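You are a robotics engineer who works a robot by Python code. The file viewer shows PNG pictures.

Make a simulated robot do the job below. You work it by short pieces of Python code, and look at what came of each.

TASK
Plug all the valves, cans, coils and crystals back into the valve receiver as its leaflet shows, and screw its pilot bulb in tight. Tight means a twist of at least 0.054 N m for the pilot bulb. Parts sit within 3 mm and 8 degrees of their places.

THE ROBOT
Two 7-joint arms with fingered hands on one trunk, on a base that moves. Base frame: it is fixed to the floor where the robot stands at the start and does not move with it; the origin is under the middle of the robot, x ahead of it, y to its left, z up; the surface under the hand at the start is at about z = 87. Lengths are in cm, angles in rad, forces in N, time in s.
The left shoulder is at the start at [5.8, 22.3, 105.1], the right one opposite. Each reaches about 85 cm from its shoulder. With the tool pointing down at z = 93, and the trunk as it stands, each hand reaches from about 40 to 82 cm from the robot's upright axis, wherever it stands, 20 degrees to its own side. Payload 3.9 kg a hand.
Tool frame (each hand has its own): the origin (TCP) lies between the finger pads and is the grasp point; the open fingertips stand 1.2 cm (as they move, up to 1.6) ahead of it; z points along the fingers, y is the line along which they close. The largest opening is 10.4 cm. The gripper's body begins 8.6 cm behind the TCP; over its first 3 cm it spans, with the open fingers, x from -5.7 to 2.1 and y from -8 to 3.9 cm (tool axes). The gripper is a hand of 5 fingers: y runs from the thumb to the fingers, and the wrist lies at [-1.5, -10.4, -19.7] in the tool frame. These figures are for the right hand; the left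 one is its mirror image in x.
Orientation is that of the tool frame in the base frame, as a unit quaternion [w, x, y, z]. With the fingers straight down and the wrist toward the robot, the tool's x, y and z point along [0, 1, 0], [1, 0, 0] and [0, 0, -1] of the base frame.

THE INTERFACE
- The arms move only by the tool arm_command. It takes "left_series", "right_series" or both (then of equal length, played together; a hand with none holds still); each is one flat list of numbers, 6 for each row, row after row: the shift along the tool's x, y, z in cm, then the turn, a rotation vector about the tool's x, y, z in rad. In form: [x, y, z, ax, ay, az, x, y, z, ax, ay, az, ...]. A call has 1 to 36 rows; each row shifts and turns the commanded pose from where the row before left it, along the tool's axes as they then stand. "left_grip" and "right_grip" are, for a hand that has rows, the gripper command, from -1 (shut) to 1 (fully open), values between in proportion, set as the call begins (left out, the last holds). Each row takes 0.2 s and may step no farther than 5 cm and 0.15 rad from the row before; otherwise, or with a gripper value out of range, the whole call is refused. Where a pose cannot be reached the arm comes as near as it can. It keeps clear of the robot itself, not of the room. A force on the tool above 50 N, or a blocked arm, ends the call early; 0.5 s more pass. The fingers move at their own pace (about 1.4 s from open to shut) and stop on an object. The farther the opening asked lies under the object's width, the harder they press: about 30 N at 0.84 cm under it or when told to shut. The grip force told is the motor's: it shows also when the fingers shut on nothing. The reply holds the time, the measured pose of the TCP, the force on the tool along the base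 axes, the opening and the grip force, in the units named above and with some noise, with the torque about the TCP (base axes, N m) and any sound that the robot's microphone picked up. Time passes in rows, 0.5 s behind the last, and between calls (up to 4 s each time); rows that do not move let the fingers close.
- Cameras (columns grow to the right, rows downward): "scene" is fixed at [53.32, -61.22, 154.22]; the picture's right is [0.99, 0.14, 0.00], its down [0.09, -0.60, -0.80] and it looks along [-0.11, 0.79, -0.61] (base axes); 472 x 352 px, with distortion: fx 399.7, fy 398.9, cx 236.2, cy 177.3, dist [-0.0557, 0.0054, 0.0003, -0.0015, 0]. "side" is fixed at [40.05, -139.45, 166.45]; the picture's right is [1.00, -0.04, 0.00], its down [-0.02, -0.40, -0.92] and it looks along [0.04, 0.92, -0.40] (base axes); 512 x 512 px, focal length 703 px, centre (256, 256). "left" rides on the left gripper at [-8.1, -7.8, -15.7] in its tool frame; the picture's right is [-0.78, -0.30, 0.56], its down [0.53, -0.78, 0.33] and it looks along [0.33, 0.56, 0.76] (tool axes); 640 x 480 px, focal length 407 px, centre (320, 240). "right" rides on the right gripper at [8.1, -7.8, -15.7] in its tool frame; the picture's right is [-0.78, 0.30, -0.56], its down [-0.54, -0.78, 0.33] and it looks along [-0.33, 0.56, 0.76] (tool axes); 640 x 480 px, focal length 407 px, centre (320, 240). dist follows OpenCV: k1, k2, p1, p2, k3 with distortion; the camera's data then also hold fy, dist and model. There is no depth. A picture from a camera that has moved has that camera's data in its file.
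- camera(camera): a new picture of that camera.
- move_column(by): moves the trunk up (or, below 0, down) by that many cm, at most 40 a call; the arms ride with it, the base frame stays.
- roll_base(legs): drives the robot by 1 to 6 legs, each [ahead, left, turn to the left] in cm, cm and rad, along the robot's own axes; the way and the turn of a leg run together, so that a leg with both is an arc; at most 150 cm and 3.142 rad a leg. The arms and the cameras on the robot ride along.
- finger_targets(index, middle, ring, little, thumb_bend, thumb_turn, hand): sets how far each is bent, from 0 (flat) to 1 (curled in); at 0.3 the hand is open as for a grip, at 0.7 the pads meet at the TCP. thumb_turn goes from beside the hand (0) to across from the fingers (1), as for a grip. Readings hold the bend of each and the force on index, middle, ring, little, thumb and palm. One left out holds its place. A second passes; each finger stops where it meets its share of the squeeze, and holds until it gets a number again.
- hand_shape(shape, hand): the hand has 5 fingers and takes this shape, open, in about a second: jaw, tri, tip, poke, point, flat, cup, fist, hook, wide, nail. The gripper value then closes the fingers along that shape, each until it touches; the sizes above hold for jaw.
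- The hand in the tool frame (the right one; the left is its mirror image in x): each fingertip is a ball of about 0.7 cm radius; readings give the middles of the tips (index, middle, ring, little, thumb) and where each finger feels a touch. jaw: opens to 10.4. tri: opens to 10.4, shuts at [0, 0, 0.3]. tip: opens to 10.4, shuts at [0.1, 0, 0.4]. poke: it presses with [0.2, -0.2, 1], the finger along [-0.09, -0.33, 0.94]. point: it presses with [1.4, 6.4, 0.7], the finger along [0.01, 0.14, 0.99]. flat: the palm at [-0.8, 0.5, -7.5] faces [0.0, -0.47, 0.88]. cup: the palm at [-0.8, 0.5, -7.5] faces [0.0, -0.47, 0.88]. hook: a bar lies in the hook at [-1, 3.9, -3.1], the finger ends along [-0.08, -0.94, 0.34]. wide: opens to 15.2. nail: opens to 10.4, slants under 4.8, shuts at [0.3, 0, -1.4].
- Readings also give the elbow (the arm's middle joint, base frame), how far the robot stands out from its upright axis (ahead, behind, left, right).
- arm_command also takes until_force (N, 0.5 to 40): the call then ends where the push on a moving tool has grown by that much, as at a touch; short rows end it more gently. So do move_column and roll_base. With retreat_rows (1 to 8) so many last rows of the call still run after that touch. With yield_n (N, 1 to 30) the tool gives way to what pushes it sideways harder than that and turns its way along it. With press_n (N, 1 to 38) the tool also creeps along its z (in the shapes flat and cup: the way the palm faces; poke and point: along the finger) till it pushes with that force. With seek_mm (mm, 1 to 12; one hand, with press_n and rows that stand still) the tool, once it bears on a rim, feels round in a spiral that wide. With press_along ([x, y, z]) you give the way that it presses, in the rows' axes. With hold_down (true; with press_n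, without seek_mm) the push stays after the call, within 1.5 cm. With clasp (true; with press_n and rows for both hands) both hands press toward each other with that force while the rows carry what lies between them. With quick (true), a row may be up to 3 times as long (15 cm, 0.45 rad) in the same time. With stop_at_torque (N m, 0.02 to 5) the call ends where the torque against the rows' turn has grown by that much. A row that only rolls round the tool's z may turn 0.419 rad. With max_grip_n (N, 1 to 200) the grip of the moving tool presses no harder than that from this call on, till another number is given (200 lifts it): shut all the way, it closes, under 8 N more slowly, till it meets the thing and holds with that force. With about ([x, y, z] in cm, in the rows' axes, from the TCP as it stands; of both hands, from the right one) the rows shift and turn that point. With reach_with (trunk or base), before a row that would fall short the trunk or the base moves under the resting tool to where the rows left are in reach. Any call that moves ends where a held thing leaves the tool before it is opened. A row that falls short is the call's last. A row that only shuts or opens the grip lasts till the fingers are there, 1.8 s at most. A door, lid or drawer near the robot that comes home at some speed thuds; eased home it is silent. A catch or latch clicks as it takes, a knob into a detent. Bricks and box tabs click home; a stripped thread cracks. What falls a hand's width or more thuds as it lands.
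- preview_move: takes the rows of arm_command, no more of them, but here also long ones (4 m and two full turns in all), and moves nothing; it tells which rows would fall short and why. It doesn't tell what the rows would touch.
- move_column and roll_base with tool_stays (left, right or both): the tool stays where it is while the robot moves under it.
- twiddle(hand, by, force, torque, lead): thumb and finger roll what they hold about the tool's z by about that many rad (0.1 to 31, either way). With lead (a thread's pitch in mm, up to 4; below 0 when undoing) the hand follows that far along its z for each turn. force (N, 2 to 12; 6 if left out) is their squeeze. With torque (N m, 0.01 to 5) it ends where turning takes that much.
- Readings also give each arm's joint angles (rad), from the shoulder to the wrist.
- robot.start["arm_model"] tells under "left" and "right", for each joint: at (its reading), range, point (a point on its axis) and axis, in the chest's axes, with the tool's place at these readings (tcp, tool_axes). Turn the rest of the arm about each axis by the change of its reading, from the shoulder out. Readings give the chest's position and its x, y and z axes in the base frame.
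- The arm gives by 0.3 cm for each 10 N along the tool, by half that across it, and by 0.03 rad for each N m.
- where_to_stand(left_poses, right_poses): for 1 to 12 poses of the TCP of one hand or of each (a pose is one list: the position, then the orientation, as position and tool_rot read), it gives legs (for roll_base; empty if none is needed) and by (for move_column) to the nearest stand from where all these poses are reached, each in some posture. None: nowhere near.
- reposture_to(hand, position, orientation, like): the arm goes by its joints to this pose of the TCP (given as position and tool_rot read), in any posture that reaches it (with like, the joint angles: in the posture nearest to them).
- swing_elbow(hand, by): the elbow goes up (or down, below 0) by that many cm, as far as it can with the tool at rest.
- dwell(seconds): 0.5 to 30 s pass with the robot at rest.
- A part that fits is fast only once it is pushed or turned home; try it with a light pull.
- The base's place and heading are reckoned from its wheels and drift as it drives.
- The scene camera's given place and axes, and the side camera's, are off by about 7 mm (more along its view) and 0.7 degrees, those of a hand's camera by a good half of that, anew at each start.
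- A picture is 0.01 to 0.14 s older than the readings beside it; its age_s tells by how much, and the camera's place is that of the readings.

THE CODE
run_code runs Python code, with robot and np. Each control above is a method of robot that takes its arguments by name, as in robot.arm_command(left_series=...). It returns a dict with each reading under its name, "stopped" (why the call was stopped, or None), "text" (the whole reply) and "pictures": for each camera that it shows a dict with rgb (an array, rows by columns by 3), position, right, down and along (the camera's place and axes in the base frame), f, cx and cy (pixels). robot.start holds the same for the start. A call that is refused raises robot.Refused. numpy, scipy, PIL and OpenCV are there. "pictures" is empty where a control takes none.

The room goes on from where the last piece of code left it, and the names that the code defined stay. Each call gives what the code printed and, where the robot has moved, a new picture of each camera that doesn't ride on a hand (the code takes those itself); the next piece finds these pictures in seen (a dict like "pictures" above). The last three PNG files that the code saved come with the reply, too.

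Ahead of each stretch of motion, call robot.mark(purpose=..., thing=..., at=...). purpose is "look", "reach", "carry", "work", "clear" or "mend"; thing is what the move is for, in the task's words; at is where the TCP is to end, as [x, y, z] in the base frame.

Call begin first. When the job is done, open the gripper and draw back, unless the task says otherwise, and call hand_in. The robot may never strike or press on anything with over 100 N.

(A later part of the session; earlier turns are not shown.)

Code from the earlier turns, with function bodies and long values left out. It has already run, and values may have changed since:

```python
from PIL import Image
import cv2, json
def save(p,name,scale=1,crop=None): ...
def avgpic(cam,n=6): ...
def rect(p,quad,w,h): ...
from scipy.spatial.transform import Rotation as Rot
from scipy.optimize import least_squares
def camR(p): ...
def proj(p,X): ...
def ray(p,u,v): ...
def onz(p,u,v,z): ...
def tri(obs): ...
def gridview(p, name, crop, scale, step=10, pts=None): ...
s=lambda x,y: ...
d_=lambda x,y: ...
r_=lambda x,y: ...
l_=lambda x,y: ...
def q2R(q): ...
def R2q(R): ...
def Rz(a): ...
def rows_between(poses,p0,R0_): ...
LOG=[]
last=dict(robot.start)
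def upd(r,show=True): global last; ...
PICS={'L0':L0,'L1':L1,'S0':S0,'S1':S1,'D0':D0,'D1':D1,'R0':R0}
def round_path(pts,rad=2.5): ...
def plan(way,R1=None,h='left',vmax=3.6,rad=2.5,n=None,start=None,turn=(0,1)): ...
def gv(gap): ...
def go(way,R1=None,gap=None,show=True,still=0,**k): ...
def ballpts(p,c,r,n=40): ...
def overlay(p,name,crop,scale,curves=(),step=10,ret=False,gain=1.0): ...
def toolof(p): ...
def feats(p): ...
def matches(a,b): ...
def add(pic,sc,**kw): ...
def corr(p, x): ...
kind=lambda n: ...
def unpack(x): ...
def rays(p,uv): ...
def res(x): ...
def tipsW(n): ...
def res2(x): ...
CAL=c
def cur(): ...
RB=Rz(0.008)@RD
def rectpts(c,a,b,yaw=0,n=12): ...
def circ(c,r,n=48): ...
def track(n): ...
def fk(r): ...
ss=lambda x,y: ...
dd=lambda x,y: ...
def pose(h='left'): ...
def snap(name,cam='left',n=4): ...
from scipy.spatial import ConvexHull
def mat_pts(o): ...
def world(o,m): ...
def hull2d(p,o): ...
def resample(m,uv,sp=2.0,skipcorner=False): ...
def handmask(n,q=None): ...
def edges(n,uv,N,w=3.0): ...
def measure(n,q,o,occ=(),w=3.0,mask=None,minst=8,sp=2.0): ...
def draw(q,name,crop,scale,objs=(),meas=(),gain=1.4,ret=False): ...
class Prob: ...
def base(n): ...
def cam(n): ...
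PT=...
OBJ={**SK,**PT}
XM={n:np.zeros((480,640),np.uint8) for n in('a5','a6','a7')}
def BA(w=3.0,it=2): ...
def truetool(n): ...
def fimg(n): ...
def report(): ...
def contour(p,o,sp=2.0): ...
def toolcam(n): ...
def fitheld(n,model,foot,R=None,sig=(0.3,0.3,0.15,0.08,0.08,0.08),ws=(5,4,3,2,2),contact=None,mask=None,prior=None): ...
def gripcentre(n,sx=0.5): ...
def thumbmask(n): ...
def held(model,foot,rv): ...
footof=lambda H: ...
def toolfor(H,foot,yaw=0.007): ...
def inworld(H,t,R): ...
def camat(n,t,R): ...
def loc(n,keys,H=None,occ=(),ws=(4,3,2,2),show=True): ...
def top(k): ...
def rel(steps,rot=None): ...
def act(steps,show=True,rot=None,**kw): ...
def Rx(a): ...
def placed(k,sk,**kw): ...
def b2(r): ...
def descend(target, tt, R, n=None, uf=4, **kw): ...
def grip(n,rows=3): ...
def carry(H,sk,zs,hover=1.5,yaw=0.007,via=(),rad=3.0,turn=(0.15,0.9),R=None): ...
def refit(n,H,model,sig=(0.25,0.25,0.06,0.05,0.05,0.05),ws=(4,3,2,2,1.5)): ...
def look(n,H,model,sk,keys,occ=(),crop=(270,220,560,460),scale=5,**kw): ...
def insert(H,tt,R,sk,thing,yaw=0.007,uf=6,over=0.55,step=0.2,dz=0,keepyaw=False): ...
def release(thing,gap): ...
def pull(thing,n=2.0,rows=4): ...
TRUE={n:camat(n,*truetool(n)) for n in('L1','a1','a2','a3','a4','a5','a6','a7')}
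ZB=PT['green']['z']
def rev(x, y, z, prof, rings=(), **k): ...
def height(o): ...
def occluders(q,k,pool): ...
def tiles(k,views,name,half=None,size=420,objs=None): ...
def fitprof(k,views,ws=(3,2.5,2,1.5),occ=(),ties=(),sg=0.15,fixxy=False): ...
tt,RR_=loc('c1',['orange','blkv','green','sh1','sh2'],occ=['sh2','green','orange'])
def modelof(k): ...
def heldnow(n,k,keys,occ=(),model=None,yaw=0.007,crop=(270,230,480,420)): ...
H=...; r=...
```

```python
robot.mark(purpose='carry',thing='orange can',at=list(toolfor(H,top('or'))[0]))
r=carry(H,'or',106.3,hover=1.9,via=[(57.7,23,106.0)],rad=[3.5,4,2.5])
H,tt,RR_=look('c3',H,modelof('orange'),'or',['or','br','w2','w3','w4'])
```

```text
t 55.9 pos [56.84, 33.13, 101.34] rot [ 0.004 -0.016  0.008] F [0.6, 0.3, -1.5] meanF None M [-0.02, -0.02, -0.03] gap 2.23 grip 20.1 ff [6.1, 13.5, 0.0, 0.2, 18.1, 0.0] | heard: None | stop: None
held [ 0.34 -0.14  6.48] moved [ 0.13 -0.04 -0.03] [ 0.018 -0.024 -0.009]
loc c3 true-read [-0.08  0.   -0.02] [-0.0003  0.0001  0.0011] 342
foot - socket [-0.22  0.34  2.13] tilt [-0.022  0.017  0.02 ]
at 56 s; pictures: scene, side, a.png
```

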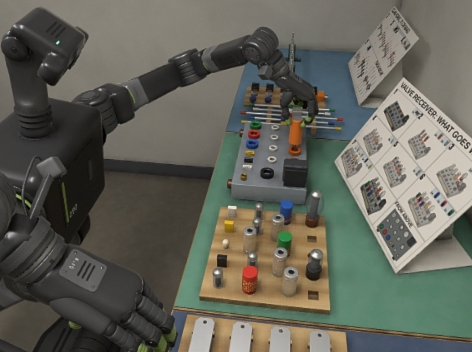

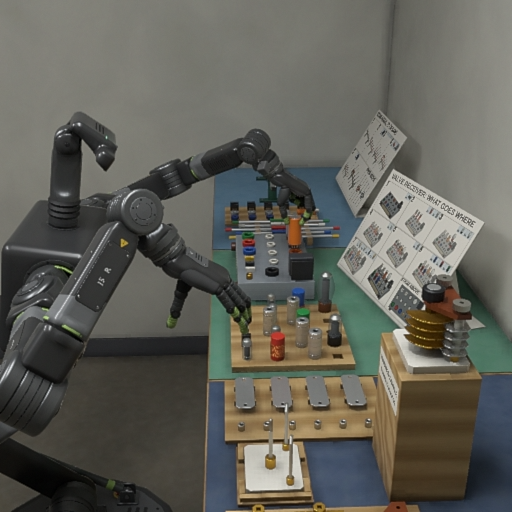

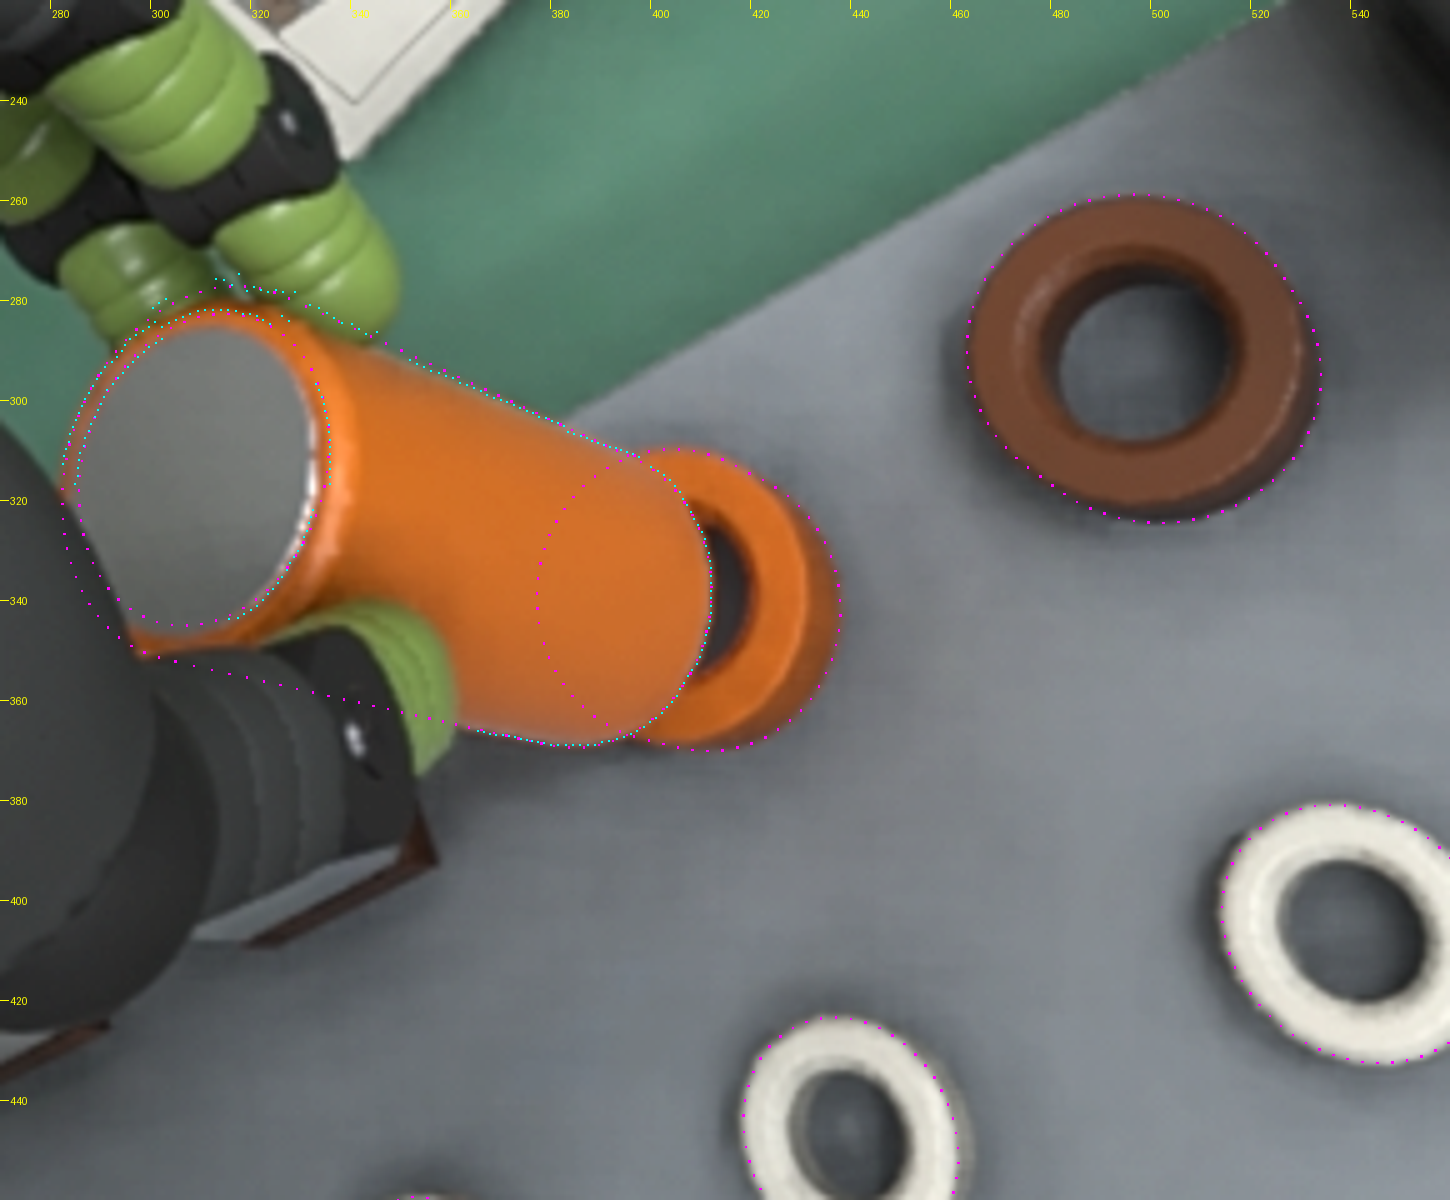

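```python
def score(n,q,o,mask):
    M,N=contour(q,o,1.5);uv=proj(q,world(o,M));ok=(uv[:,0]>3)&(uv[:,0]<637)&(uv[:,1]>3)&(uv[:,1]<477)
    ok[ok]=cv2.dilate(mask,np.ones((5,5),np.uint8))[uv[ok,1].astype(int),uv[ok,0].astype(int)]==0
    im=fimg(n);uv,N=uv[ok],N[ok];g=lambda s_:cv2.remap(im,(uv[:,0]+s_*N[:,0]-.5)[None].astype(np.float32),(uv[:,1]+s_*N[:,1]-.5)[None].astype(np.float32),cv2.INTER_LINEAR)[0]
    return np.sqrt(np.linalg.norm(g(0.8)-g(-0.8),axis=1)).mean()
def refit(n,H,model,sig=(0.3,0.3,0.06,0.08,0.08,0.05),ws=(3,2,1.5),span=0.25):
    m=thumbmask(n);q=toolcam(n);hh=height(model);f0=footof(H);C=[]
    g=np.arange(-2,3)*span/1.5
    for tx in g:
        for ty in g:
            for bx,by in((0,0),(tx,ty),(tx/2,ty/2),(-tx/2,-ty/2)):
                rv=np.array([(ty-by)/hh,-(tx-bx)/hh,0]);o=dict(model,x=f0[0]+bx,y=f0[1]+by,z=f0[2],R=Rot.from_rotvec(rv).as_matrix()@H['R']);C.append((score(n,q,o,m),o))
    C.sort(key=lambda c:-c[0]);best=None
    for s_,o in C[:6]+[(0,dict(model,x=f0[0],y=f0[1],z=f0[2],R=H['R']))]:
        o2=fitheld(n,model,footof(o),R=o['R'],sig=sig,ws=ws,mask=m);s2=score(n,q,o2,m)
        if best is None or s2>best[0]: best=(s2,o2)
    H2=best[1];print('held',footof(H2).round(2),'moved',(footof(H2)-f0).round(2),Rot.from_matrix(H2['R']@H['R'].T).as_rotvec().round(3),'score',round(float(best[0]),2));return H2
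def relook(n,H,model,sk,keys,occ=(),crop=(270,220,560,460),scale=5,**kw):
    H2=refit(n,H,model,**kw);tt,R=loc(n,keys,H2,occ);Hw=inworld(H2,tt,R)
    print('foot - socket',(footof(Hw)-top(sk)).round(2),'tilt',Rot.from_matrix(Hw['R']).as_rotvec().round(3))
    draw(camat(n,tt,R),'a.png',crop,scale,[Hw]+[OBJ[k] for k in keys],[H2['uv']]);return H2,tt,R
def look(n,*a,**k):
    snap(n);return relook(n,*a,**k)
H,tt,RR_=relook('c3',H,modelof('orange'),'or',['or','br','w2','w3','w4']);print(last['left_fingertips'],last['left_touch'])
```

```text
held [ 0.32 -0.12  6.49] moved [-0.02  0.01  0.01] [-0.011 -0.022 -0.007] score 5.56
loc c3 true-read [-0.08  0.   -0.02] [-0.0003  0.0001  0.0011] 342
foot - socket [-0.2   0.32  2.12] tilt [-0.044  0.006  0.026]
[[-0.87, 1.66, 0.34], [0.89, 1.99, 0.45], [2.53, -0.38, -6.68], [3.73, -0.49, -7.09], [0.08, -2.11, 0.32]] [[-0.4, 1.35, 0.32], [0.81, 1.61, 0.46], None, None, [0.28, -1.64, 0.23]]
at 56 s; pictures: a.png
```

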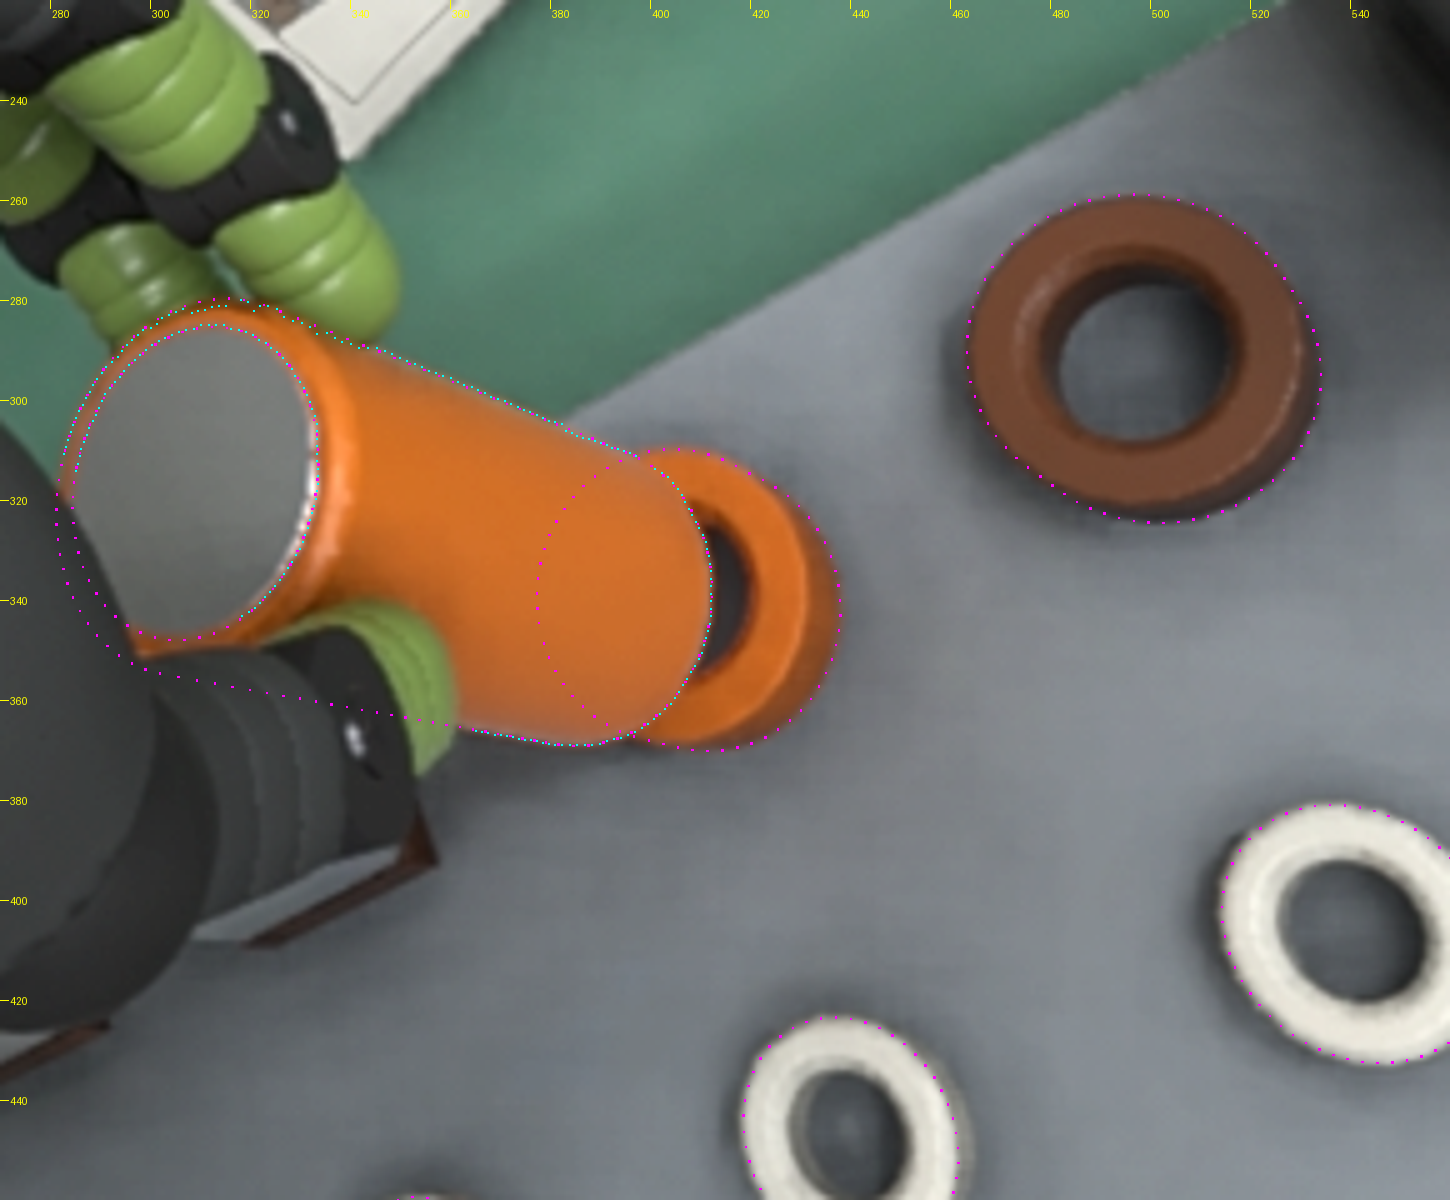

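```python
r=insert(H,tt,RR_,'or','orange can',keepyaw=True,step=0.22)
H,tt,RR_=look('c4',H,modelof('orange'),'or',['br','w2','w3','w4'],sig=(0.3,0.3,0.1,0.08,0.08,0.05))
```

```text
delta [ 0.17 -0.61 -2.14] [ 0.045 -0.005  0.   ] seat z (reading) 99.2
t 58.2 pos [57.37, 32.45, 100.14] rot [ 0.045 -0.02   0.008] F [-0.1, -0.1, -0.4] meanF None M [-0.01, 0.02, -0.01] gap 2.31 grip 20.3 ff [8.1, 13.2, 0.0, 0.0, 18.6, 0.0] | heard: None | stop: stopped in row 9 (left hand): the force on the tool changed by as much as was asked; the commanded pose now lies on the row's line, as far along as the tool got
held [ 0.28 -0.17  6.49] moved [-0.03 -0.05 -0.01] [0.006 0.007 0.004] score 5.23
loc c4 true-read [-0.09  0.01 -0.01] [-0.0004 -0.0002  0.0014] 265
foot - socket [ 0.29 -0.12  0.96] tilt [0.004 0.007 0.023]
at 58 s; pictures: scene, side, a.png
```

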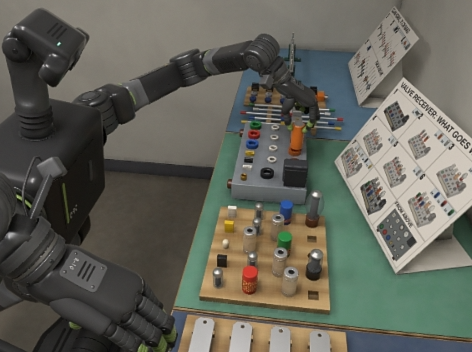

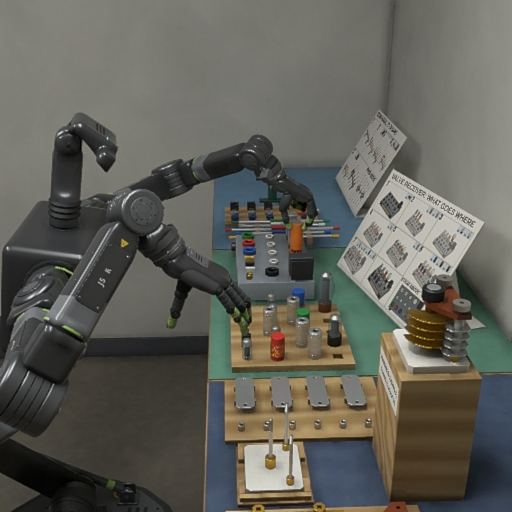

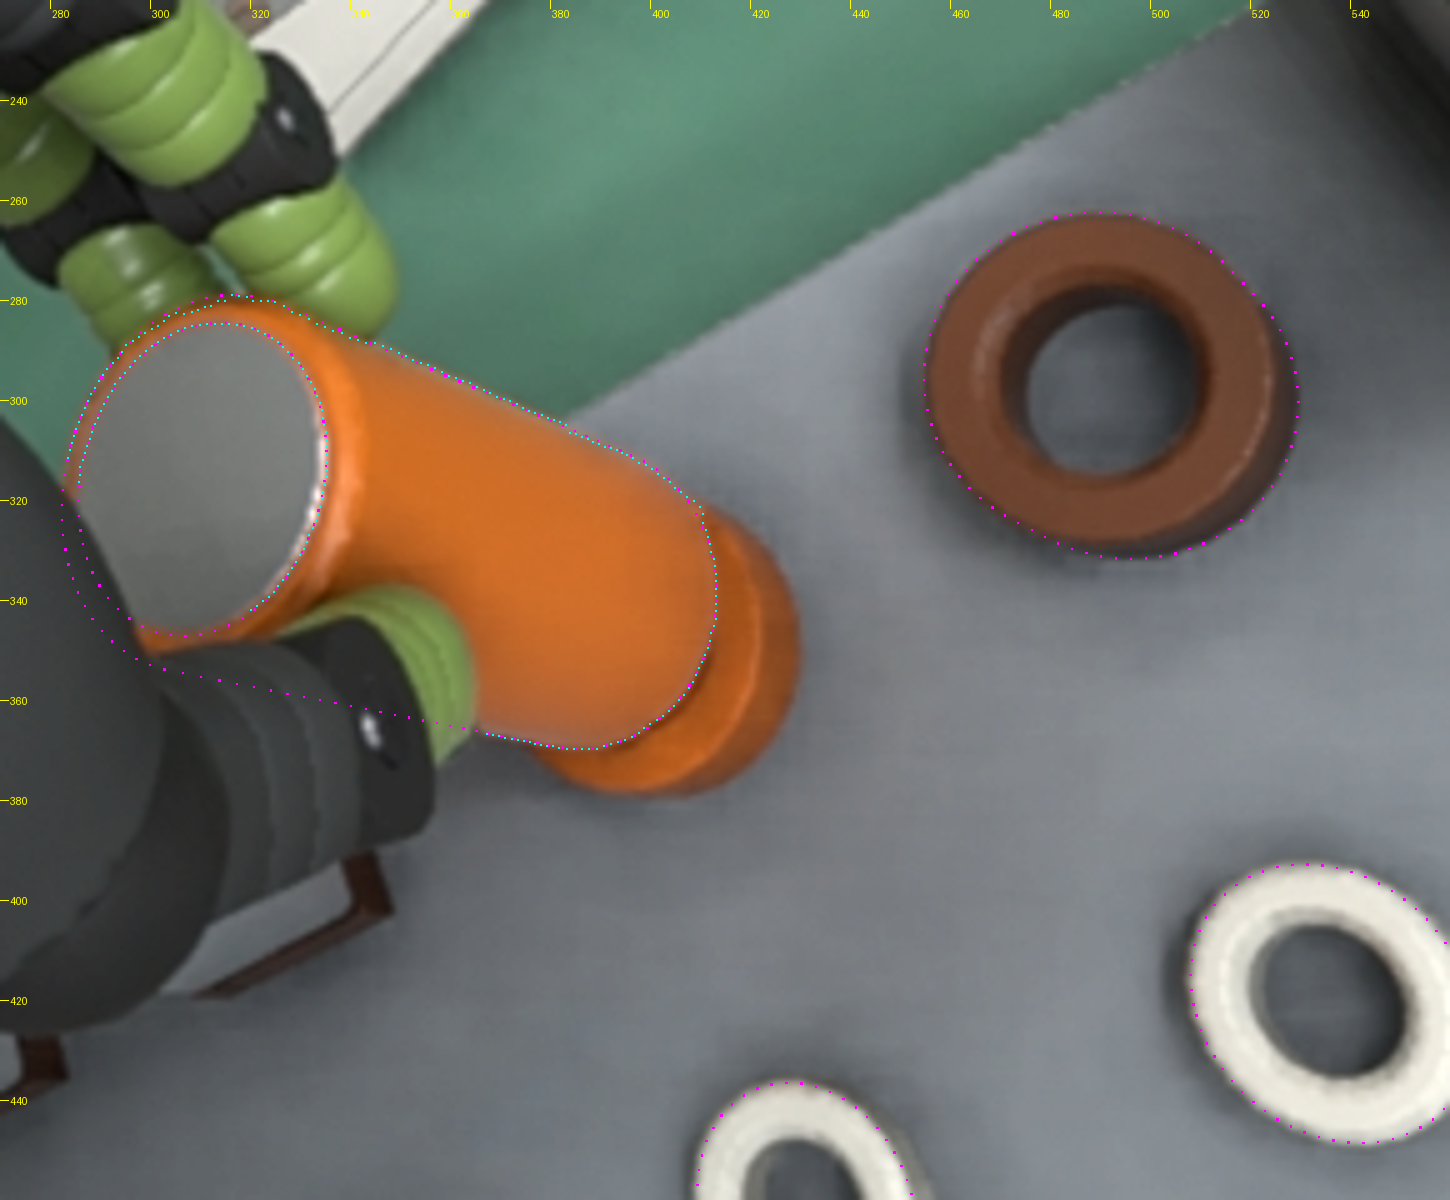

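```python
for r in LOG[-4:]: print(r['clock'],r['left_position'],r['left_joint angles'],r['chest position'],r['chest axes'][0],r['robot x, y, heading'],(fk(r)-r['left_position']).round(2))
robot.mark(purpose='mend',thing='orange can',at=list(pose()[0]+[-0.27,0.12,0.1]))
r=act([(-0.14,0.06,0.12),(-0.13,0.06,0),(0,0,0)])
H,tt,RR_=look('c5',H,modelof('orange'),'or',['br','w2','w3','w4'])
r=LOG[-1];print(r['clock'],r['left_position'],r['left_joint angles'],r['chest position'],r['chest axes'][0],r['robot x, y, heading'],(fk(r)-r['left_position']).round(2))
```

```text
50.2 [61.91, -1.31, 93.9] [1.801, 0.202, -1.419, 1.367, 1.009, -1.48, 1.155] [1.76, -0.23, 106.4] [0.9872, 0.0003, -0.1594] [0.04, -0.21, -0.001] [-0.12 -0.14  0.35]
51.5 [61.88, -1.32, 93.89] [1.801, 0.202, -1.419, 1.367, 1.009, -1.48, 1.155] [1.75, -0.23, 106.4] [0.9872, 0.0003, -0.1593] [0.04, -0.21, -0.001] [-0.1  -0.13  0.36]
55.9 [56.84, 33.13, 101.34] [1.808, 1.051, -1.19, 1.691, 1.271, -1.477, 0.606] [1.52, -0.02, 106.34] [0.9873, 0.0, -0.1586] [0.04, -0.21, -0.001] [-0.48 -0.05  0.17]
58.2 [57.37, 32.45, 100.14] [1.829, 1.035, -1.251, 1.707, 1.236, -1.461, 0.632] [1.69, -0.12, 106.07] [0.987, 0.0001, -0.1607] [0.04, -0.21, -0.001] [-0.4  -0.09  0.04]
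t 58.9 pos [56.98, 32.51, 100.21] rot [ 0.045 -0.02   0.008] F [0.3, 0.5, -0.8] meanF None M [-0.01, -0.03, -0.02] gap 2.24 grip 20.3 ff [7.6, 13.1, 0.0, 0.0, 17.8, 0.0] | heard: None | stop: None
held [ 0.27 -0.11  6.5 ] moved [-0.01  0.06  0.02] [-0.011 -0.003 -0.002] score 5.22
loc c5 true-read [ 0.02 -0.03 -0.  ] [-0.0004 -0.0008  0.0013] 275
foot - socket [ 0.07 -0.12  1.01] tilt [ 0.001 -0.004  0.025]
58.9 [56.98, 32.51, 100.21] [1.831, 1.042, -1.248, 1.717, 1.239, -1.463, 0.634] [1.69, -0.13, 106.08] [0.987, 0.0, -0.1605] [0.04, -0.21, -0.001] [-0.27 -0.14  0.16]
at 59 s; pictures: scene, side, a.png
```

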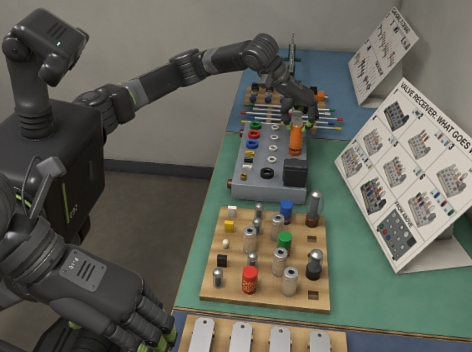

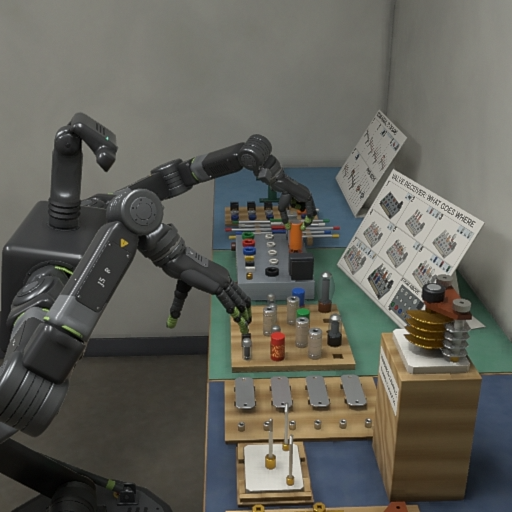

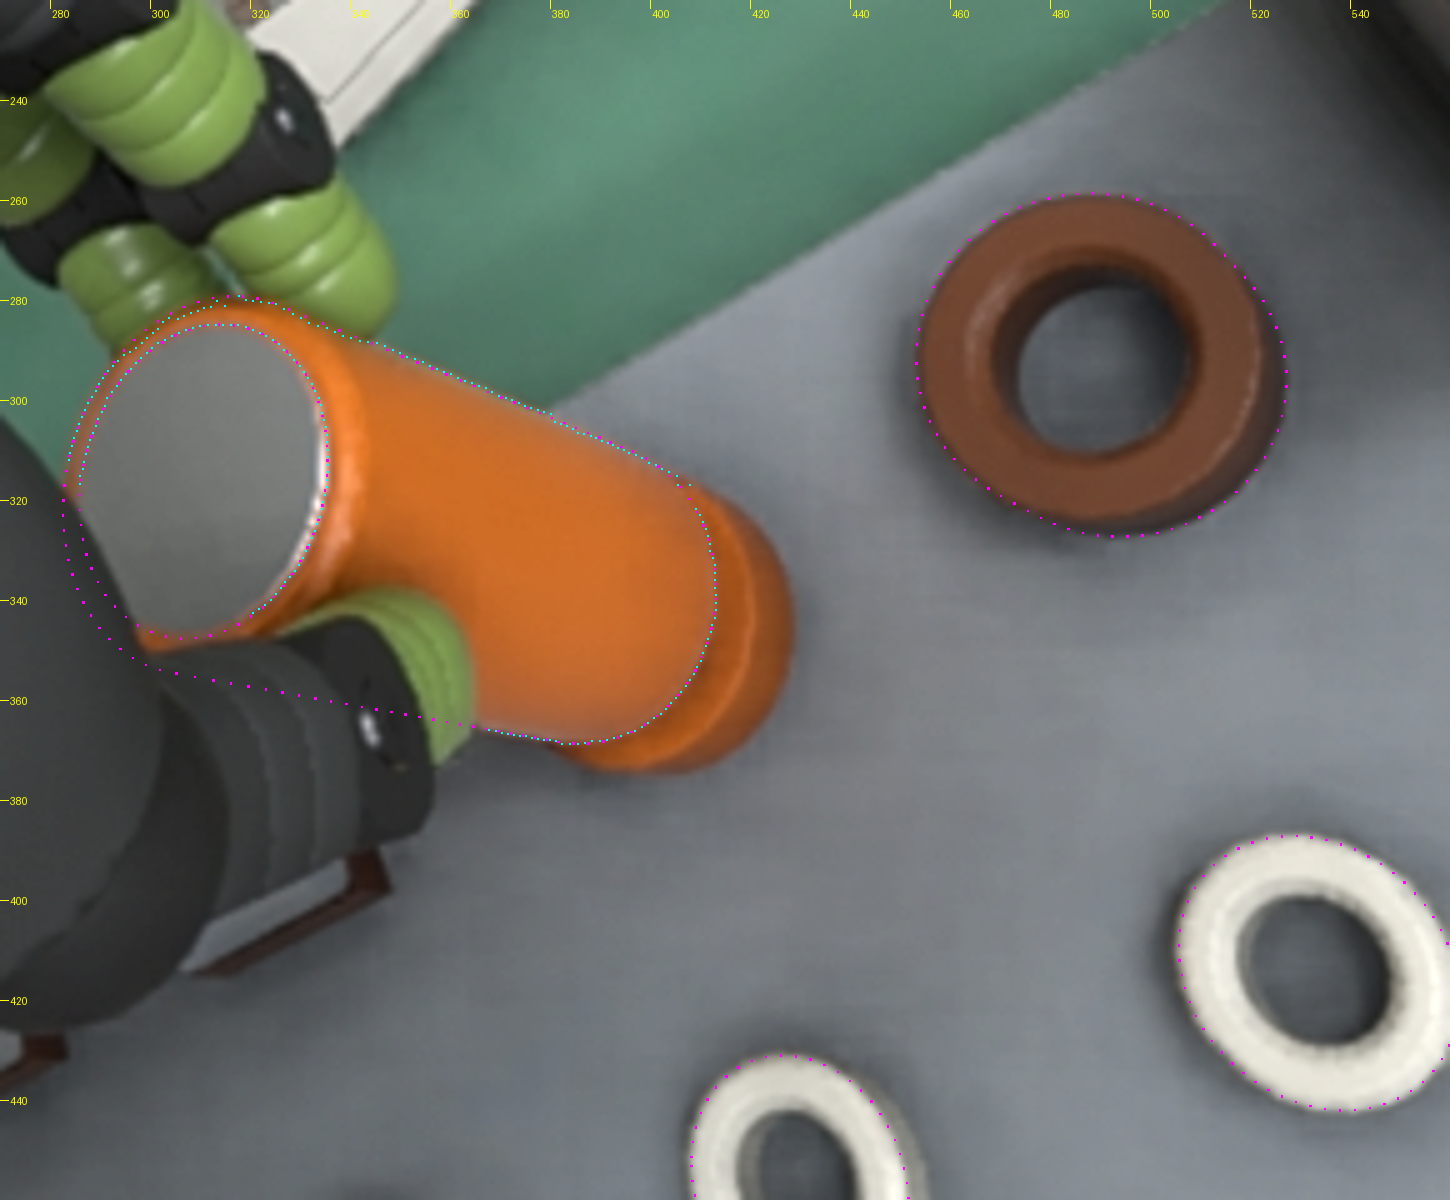

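```python
r=robot.preview_move(left_series=[0.]*6);print(r.keys(),r['text'])
p=snap('c6');print(toolof(PICS['c5'])[0].round(2),toolof(p)[0].round(2))
H,tt,RR_=relook('c6',H,modelof('orange'),'or',['br','w2','w3','w4'],crop=(300,260,460,400))
```

```text
dict_keys(['stopped', 'text', 'every row is in reach', 'left fingertips at the last pose, as now bent (base frame)', 'pictures']) every row is in reach
left fingertips at the last pose, as now bent (base frame): [[58.5, 31.6, 99.9], [58.9, 33.4, 99.9], [56.4, 34.7, 106.9], [56.2, 35.9, 107.5], [54.8, 32.4, 99.9]]
[ 56.94  32.58 100.34] [ 56.94  32.58 100.34]
held [ 0.27 -0.11  6.51] moved [0.   0.   0.01] [ 0.001 -0.    -0.005] score 5.08
loc c6 true-read [ 0.02 -0.03 -0.  ] [-0.0004 -0.0008  0.0013] 275
foot - socket [ 0.07 -0.12  1.01] tilt [ 0.001 -0.003  0.03 ]
at 59 s; pictures: scene, side, a.png
```

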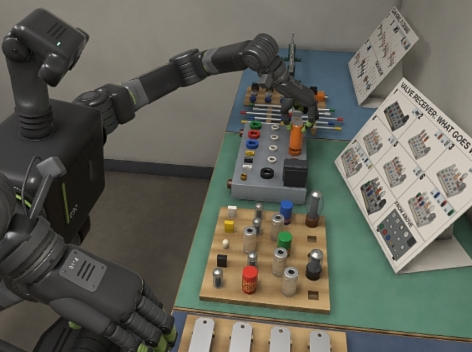

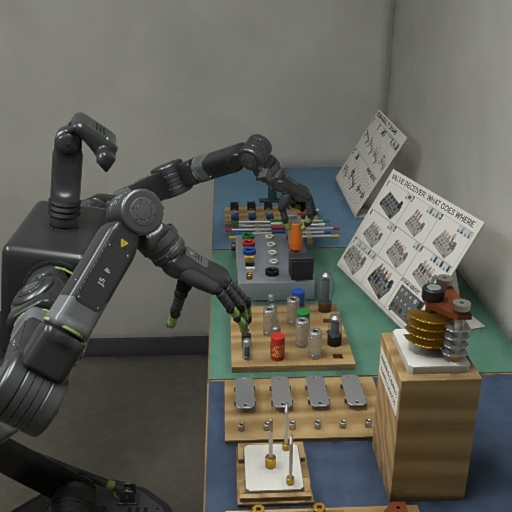

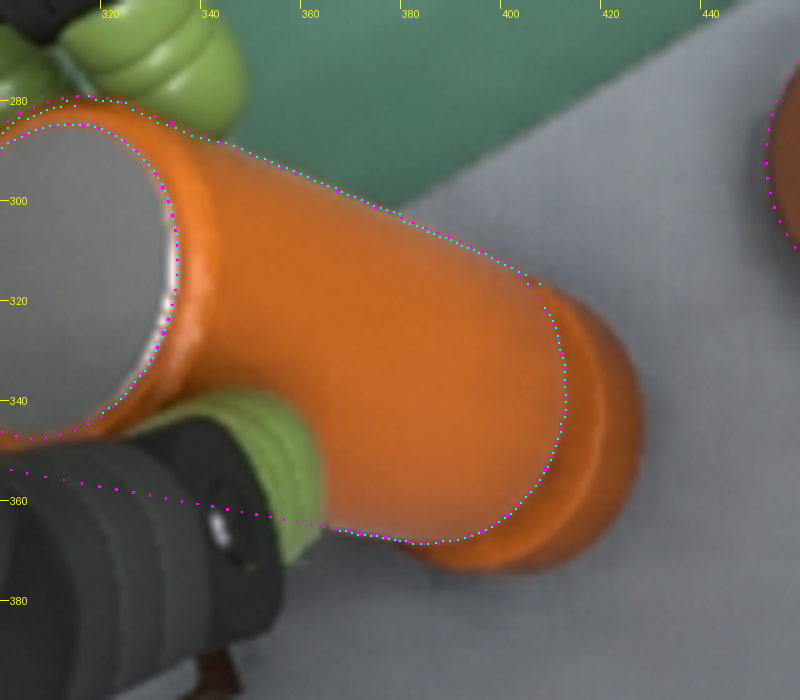

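```python
def insert(H,tt,R,sk,thing,yaw=0.007,uf=6,over=0.55,step=0.2,dz=0,keepyaw=False,first=None):
    Hw=inworld(H,tt,R)
    if keepyaw: yaw=Rot.from_matrix(Hw['R']).as_euler('zyx')[0]
    t1,R1=toolfor(H,top(sk)+[0,0,dz],yaw);d=t1-tt;rv=Rot.from_matrix(R1@R.T).as_rotvec()
    p0,R0_=pose();print('delta',d.round(2),rv.round(3),'seat z (reading)',round(p0[2]+d[2],2))
    robot.mark(purpose='work',thing=thing,at=list(p0+d))
    z1=-step*0.5 if first is None else -first
    n=int(np.ceil((-d[2]+over+z1)/step));zs=np.linspace(z1,d[2]-over,n+1);Rn=Rot.from_rotvec(rv).as_matrix()@R0_
    poses=[(p0+np.r_[d[:2],z],Rn) for z in zs]
    r=upd(robot.arm_command(left_series=rows_between(poses,p0,R0_),until_force=uf));return r
r=insert(H,tt,RR_,'or','orange can',keepyaw=True,first=0.02)
H,tt,RR_=look('c7',H,modelof('orange'),'or',['br','w2','w3','w4'],sig=(0.3,0.3,0.1,0.08,0.08,0.05))
```

```text
delta [-0.05  0.12 -1.01] [-0.001  0.003  0.   ] seat z (reading) 99.2
t 61.5 pos [56.86, 32.63, 99.03] rot [ 0.045 -0.02   0.008] F [-1.0, -0.9, 1.1] meanF None M [-0.01, 0.04, 0.02] gap 2.24 grip 19.4 ff [7.3, 12.8, 0.1, 0.0, 18.9, 0.1] | heard: snap | stop: stopped in row 9 (left hand): the force on the tool changed by as much as was asked; the commanded pose now lies on the row's line, as far along as the tool got
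held [ 0.17 -0.26  6.4 ] moved [-0.1  -0.15 -0.11] [ 0.012 -0.02   0.011] score 4.86
loc c7 true-read [ 0.14 -0.04  0.09] [-0.0005 -0.001   0.0014] 283
foot - socket [-0.07 -0.12  0.02] tilt [-0.019  0.008  0.019]
at 61 s; pictures: scene, side, a.png
```

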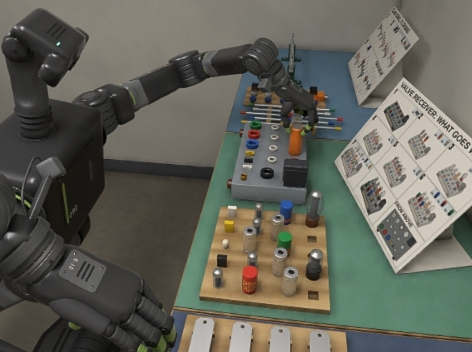

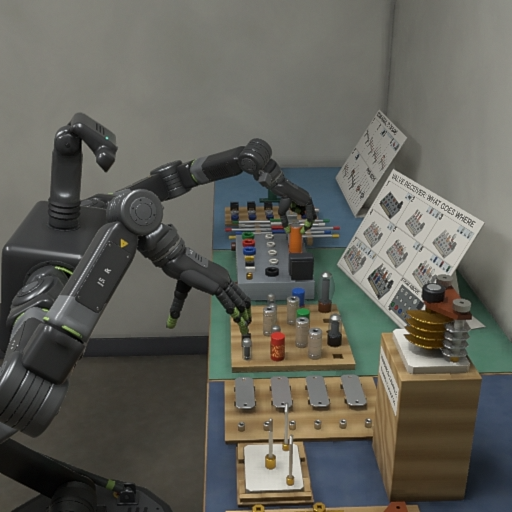

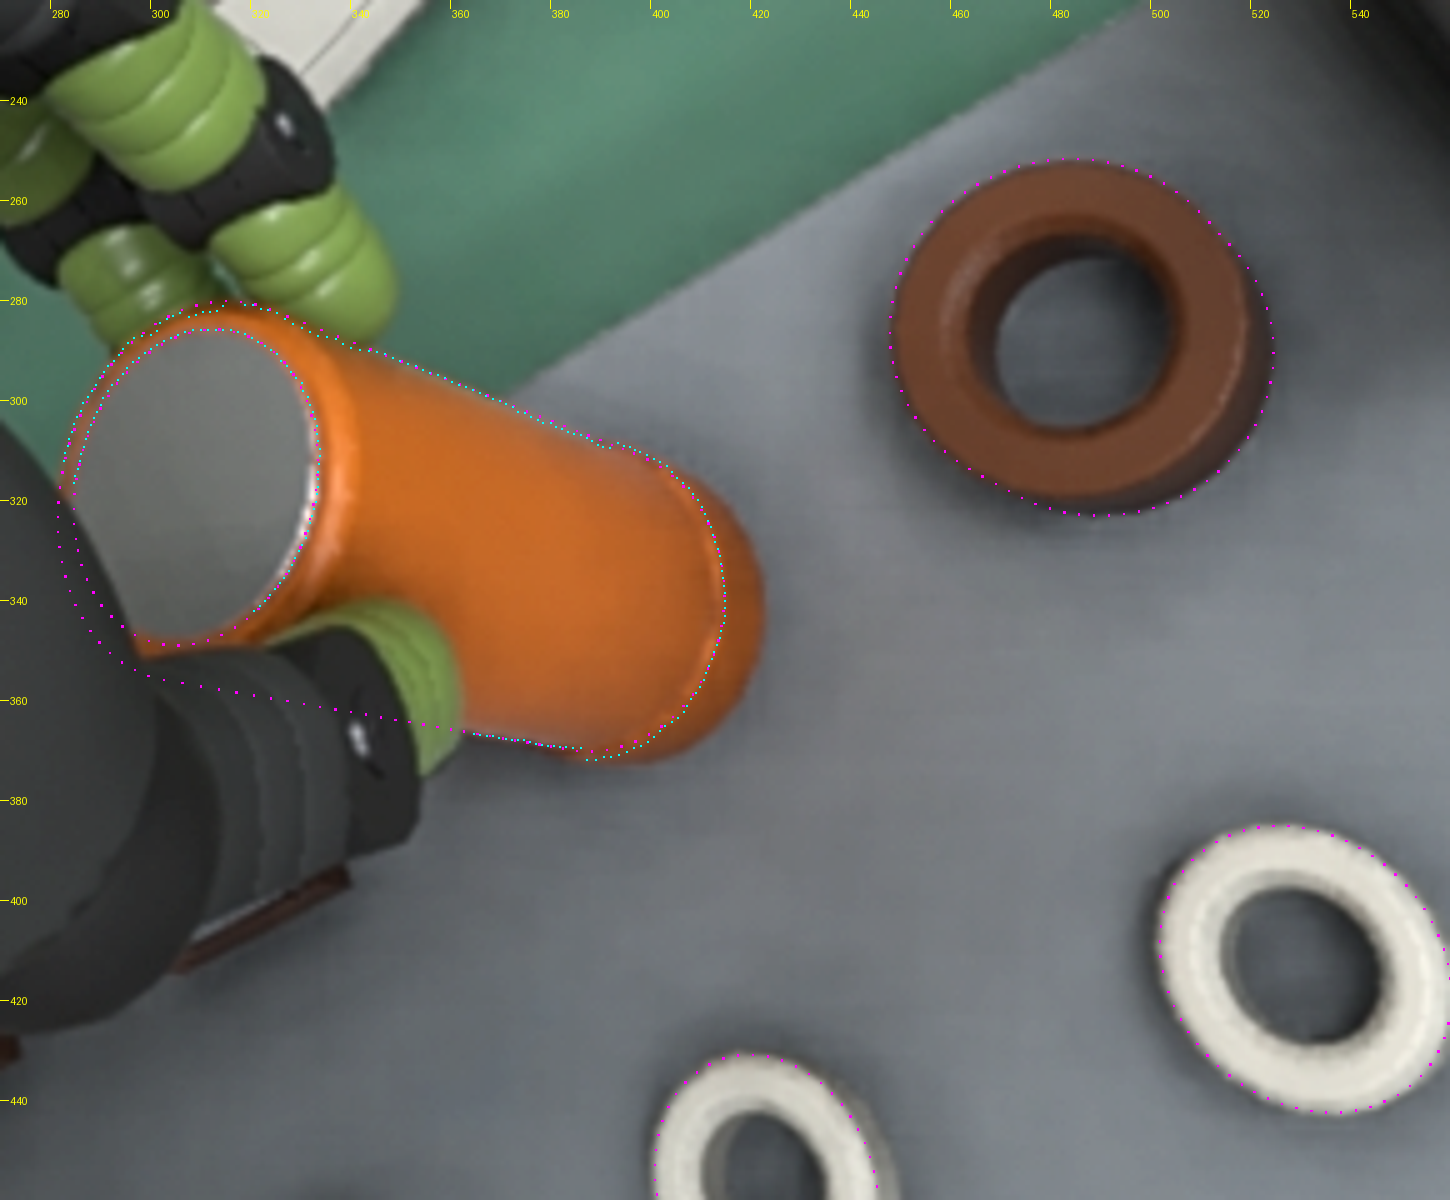

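```python
for a,b in zip([(858,575),(1003,493),(1113,655),(945,735),(1130,680),(968,503),(1076,668)],[(856,644),(964,584),(1043,714),(920,769),(1064,725),(935,591),(1017,727)]):
    X,e=tri([(TRUE['a6'],a[0]/2,a[1]/2),(TRUE['L1'],b[0]/2,b[1]/2)]);print(X.round(2),e)
overlay(TRUE['S_c1'],'a.png',(225,110,315,210),10,gain=1.3)
overlay(TRUE['D_b1'],'b.png',(225,225,305,305),12,gain=1.3)
overlay(TRUE['S_c1'],'c.png',(195,190,305,305),9,gain=1.3)
```

```text
[59.66 22.27 96.81] [array([0.4, 0. ]), array([-0.3, -0. ])]
[59.65 17.45 96.96] [array([-0.3, -0.1]), array([0.2, 0.1])]
[54.38 17.42 97.33] [array([0.1, 0.1]), array([-0.1, -0.1])]
[54.57 22.32 96.18] [array([-0.6, -0.4]), array([0.4, 0.3])]
[54.47 17.42 92.36] [array([-0.2, -0.2]), array([0.1, 0.1])]
[59.76 18.42 97.43] [array([-1.1, -0.4]), array([0.8, 0.3])]
[54.24 18.27 98.34] [array([0.9, 0.8]), array([-0.6, -0.6])]
at 61 s; pictures: a.png, b.png, c.png
```

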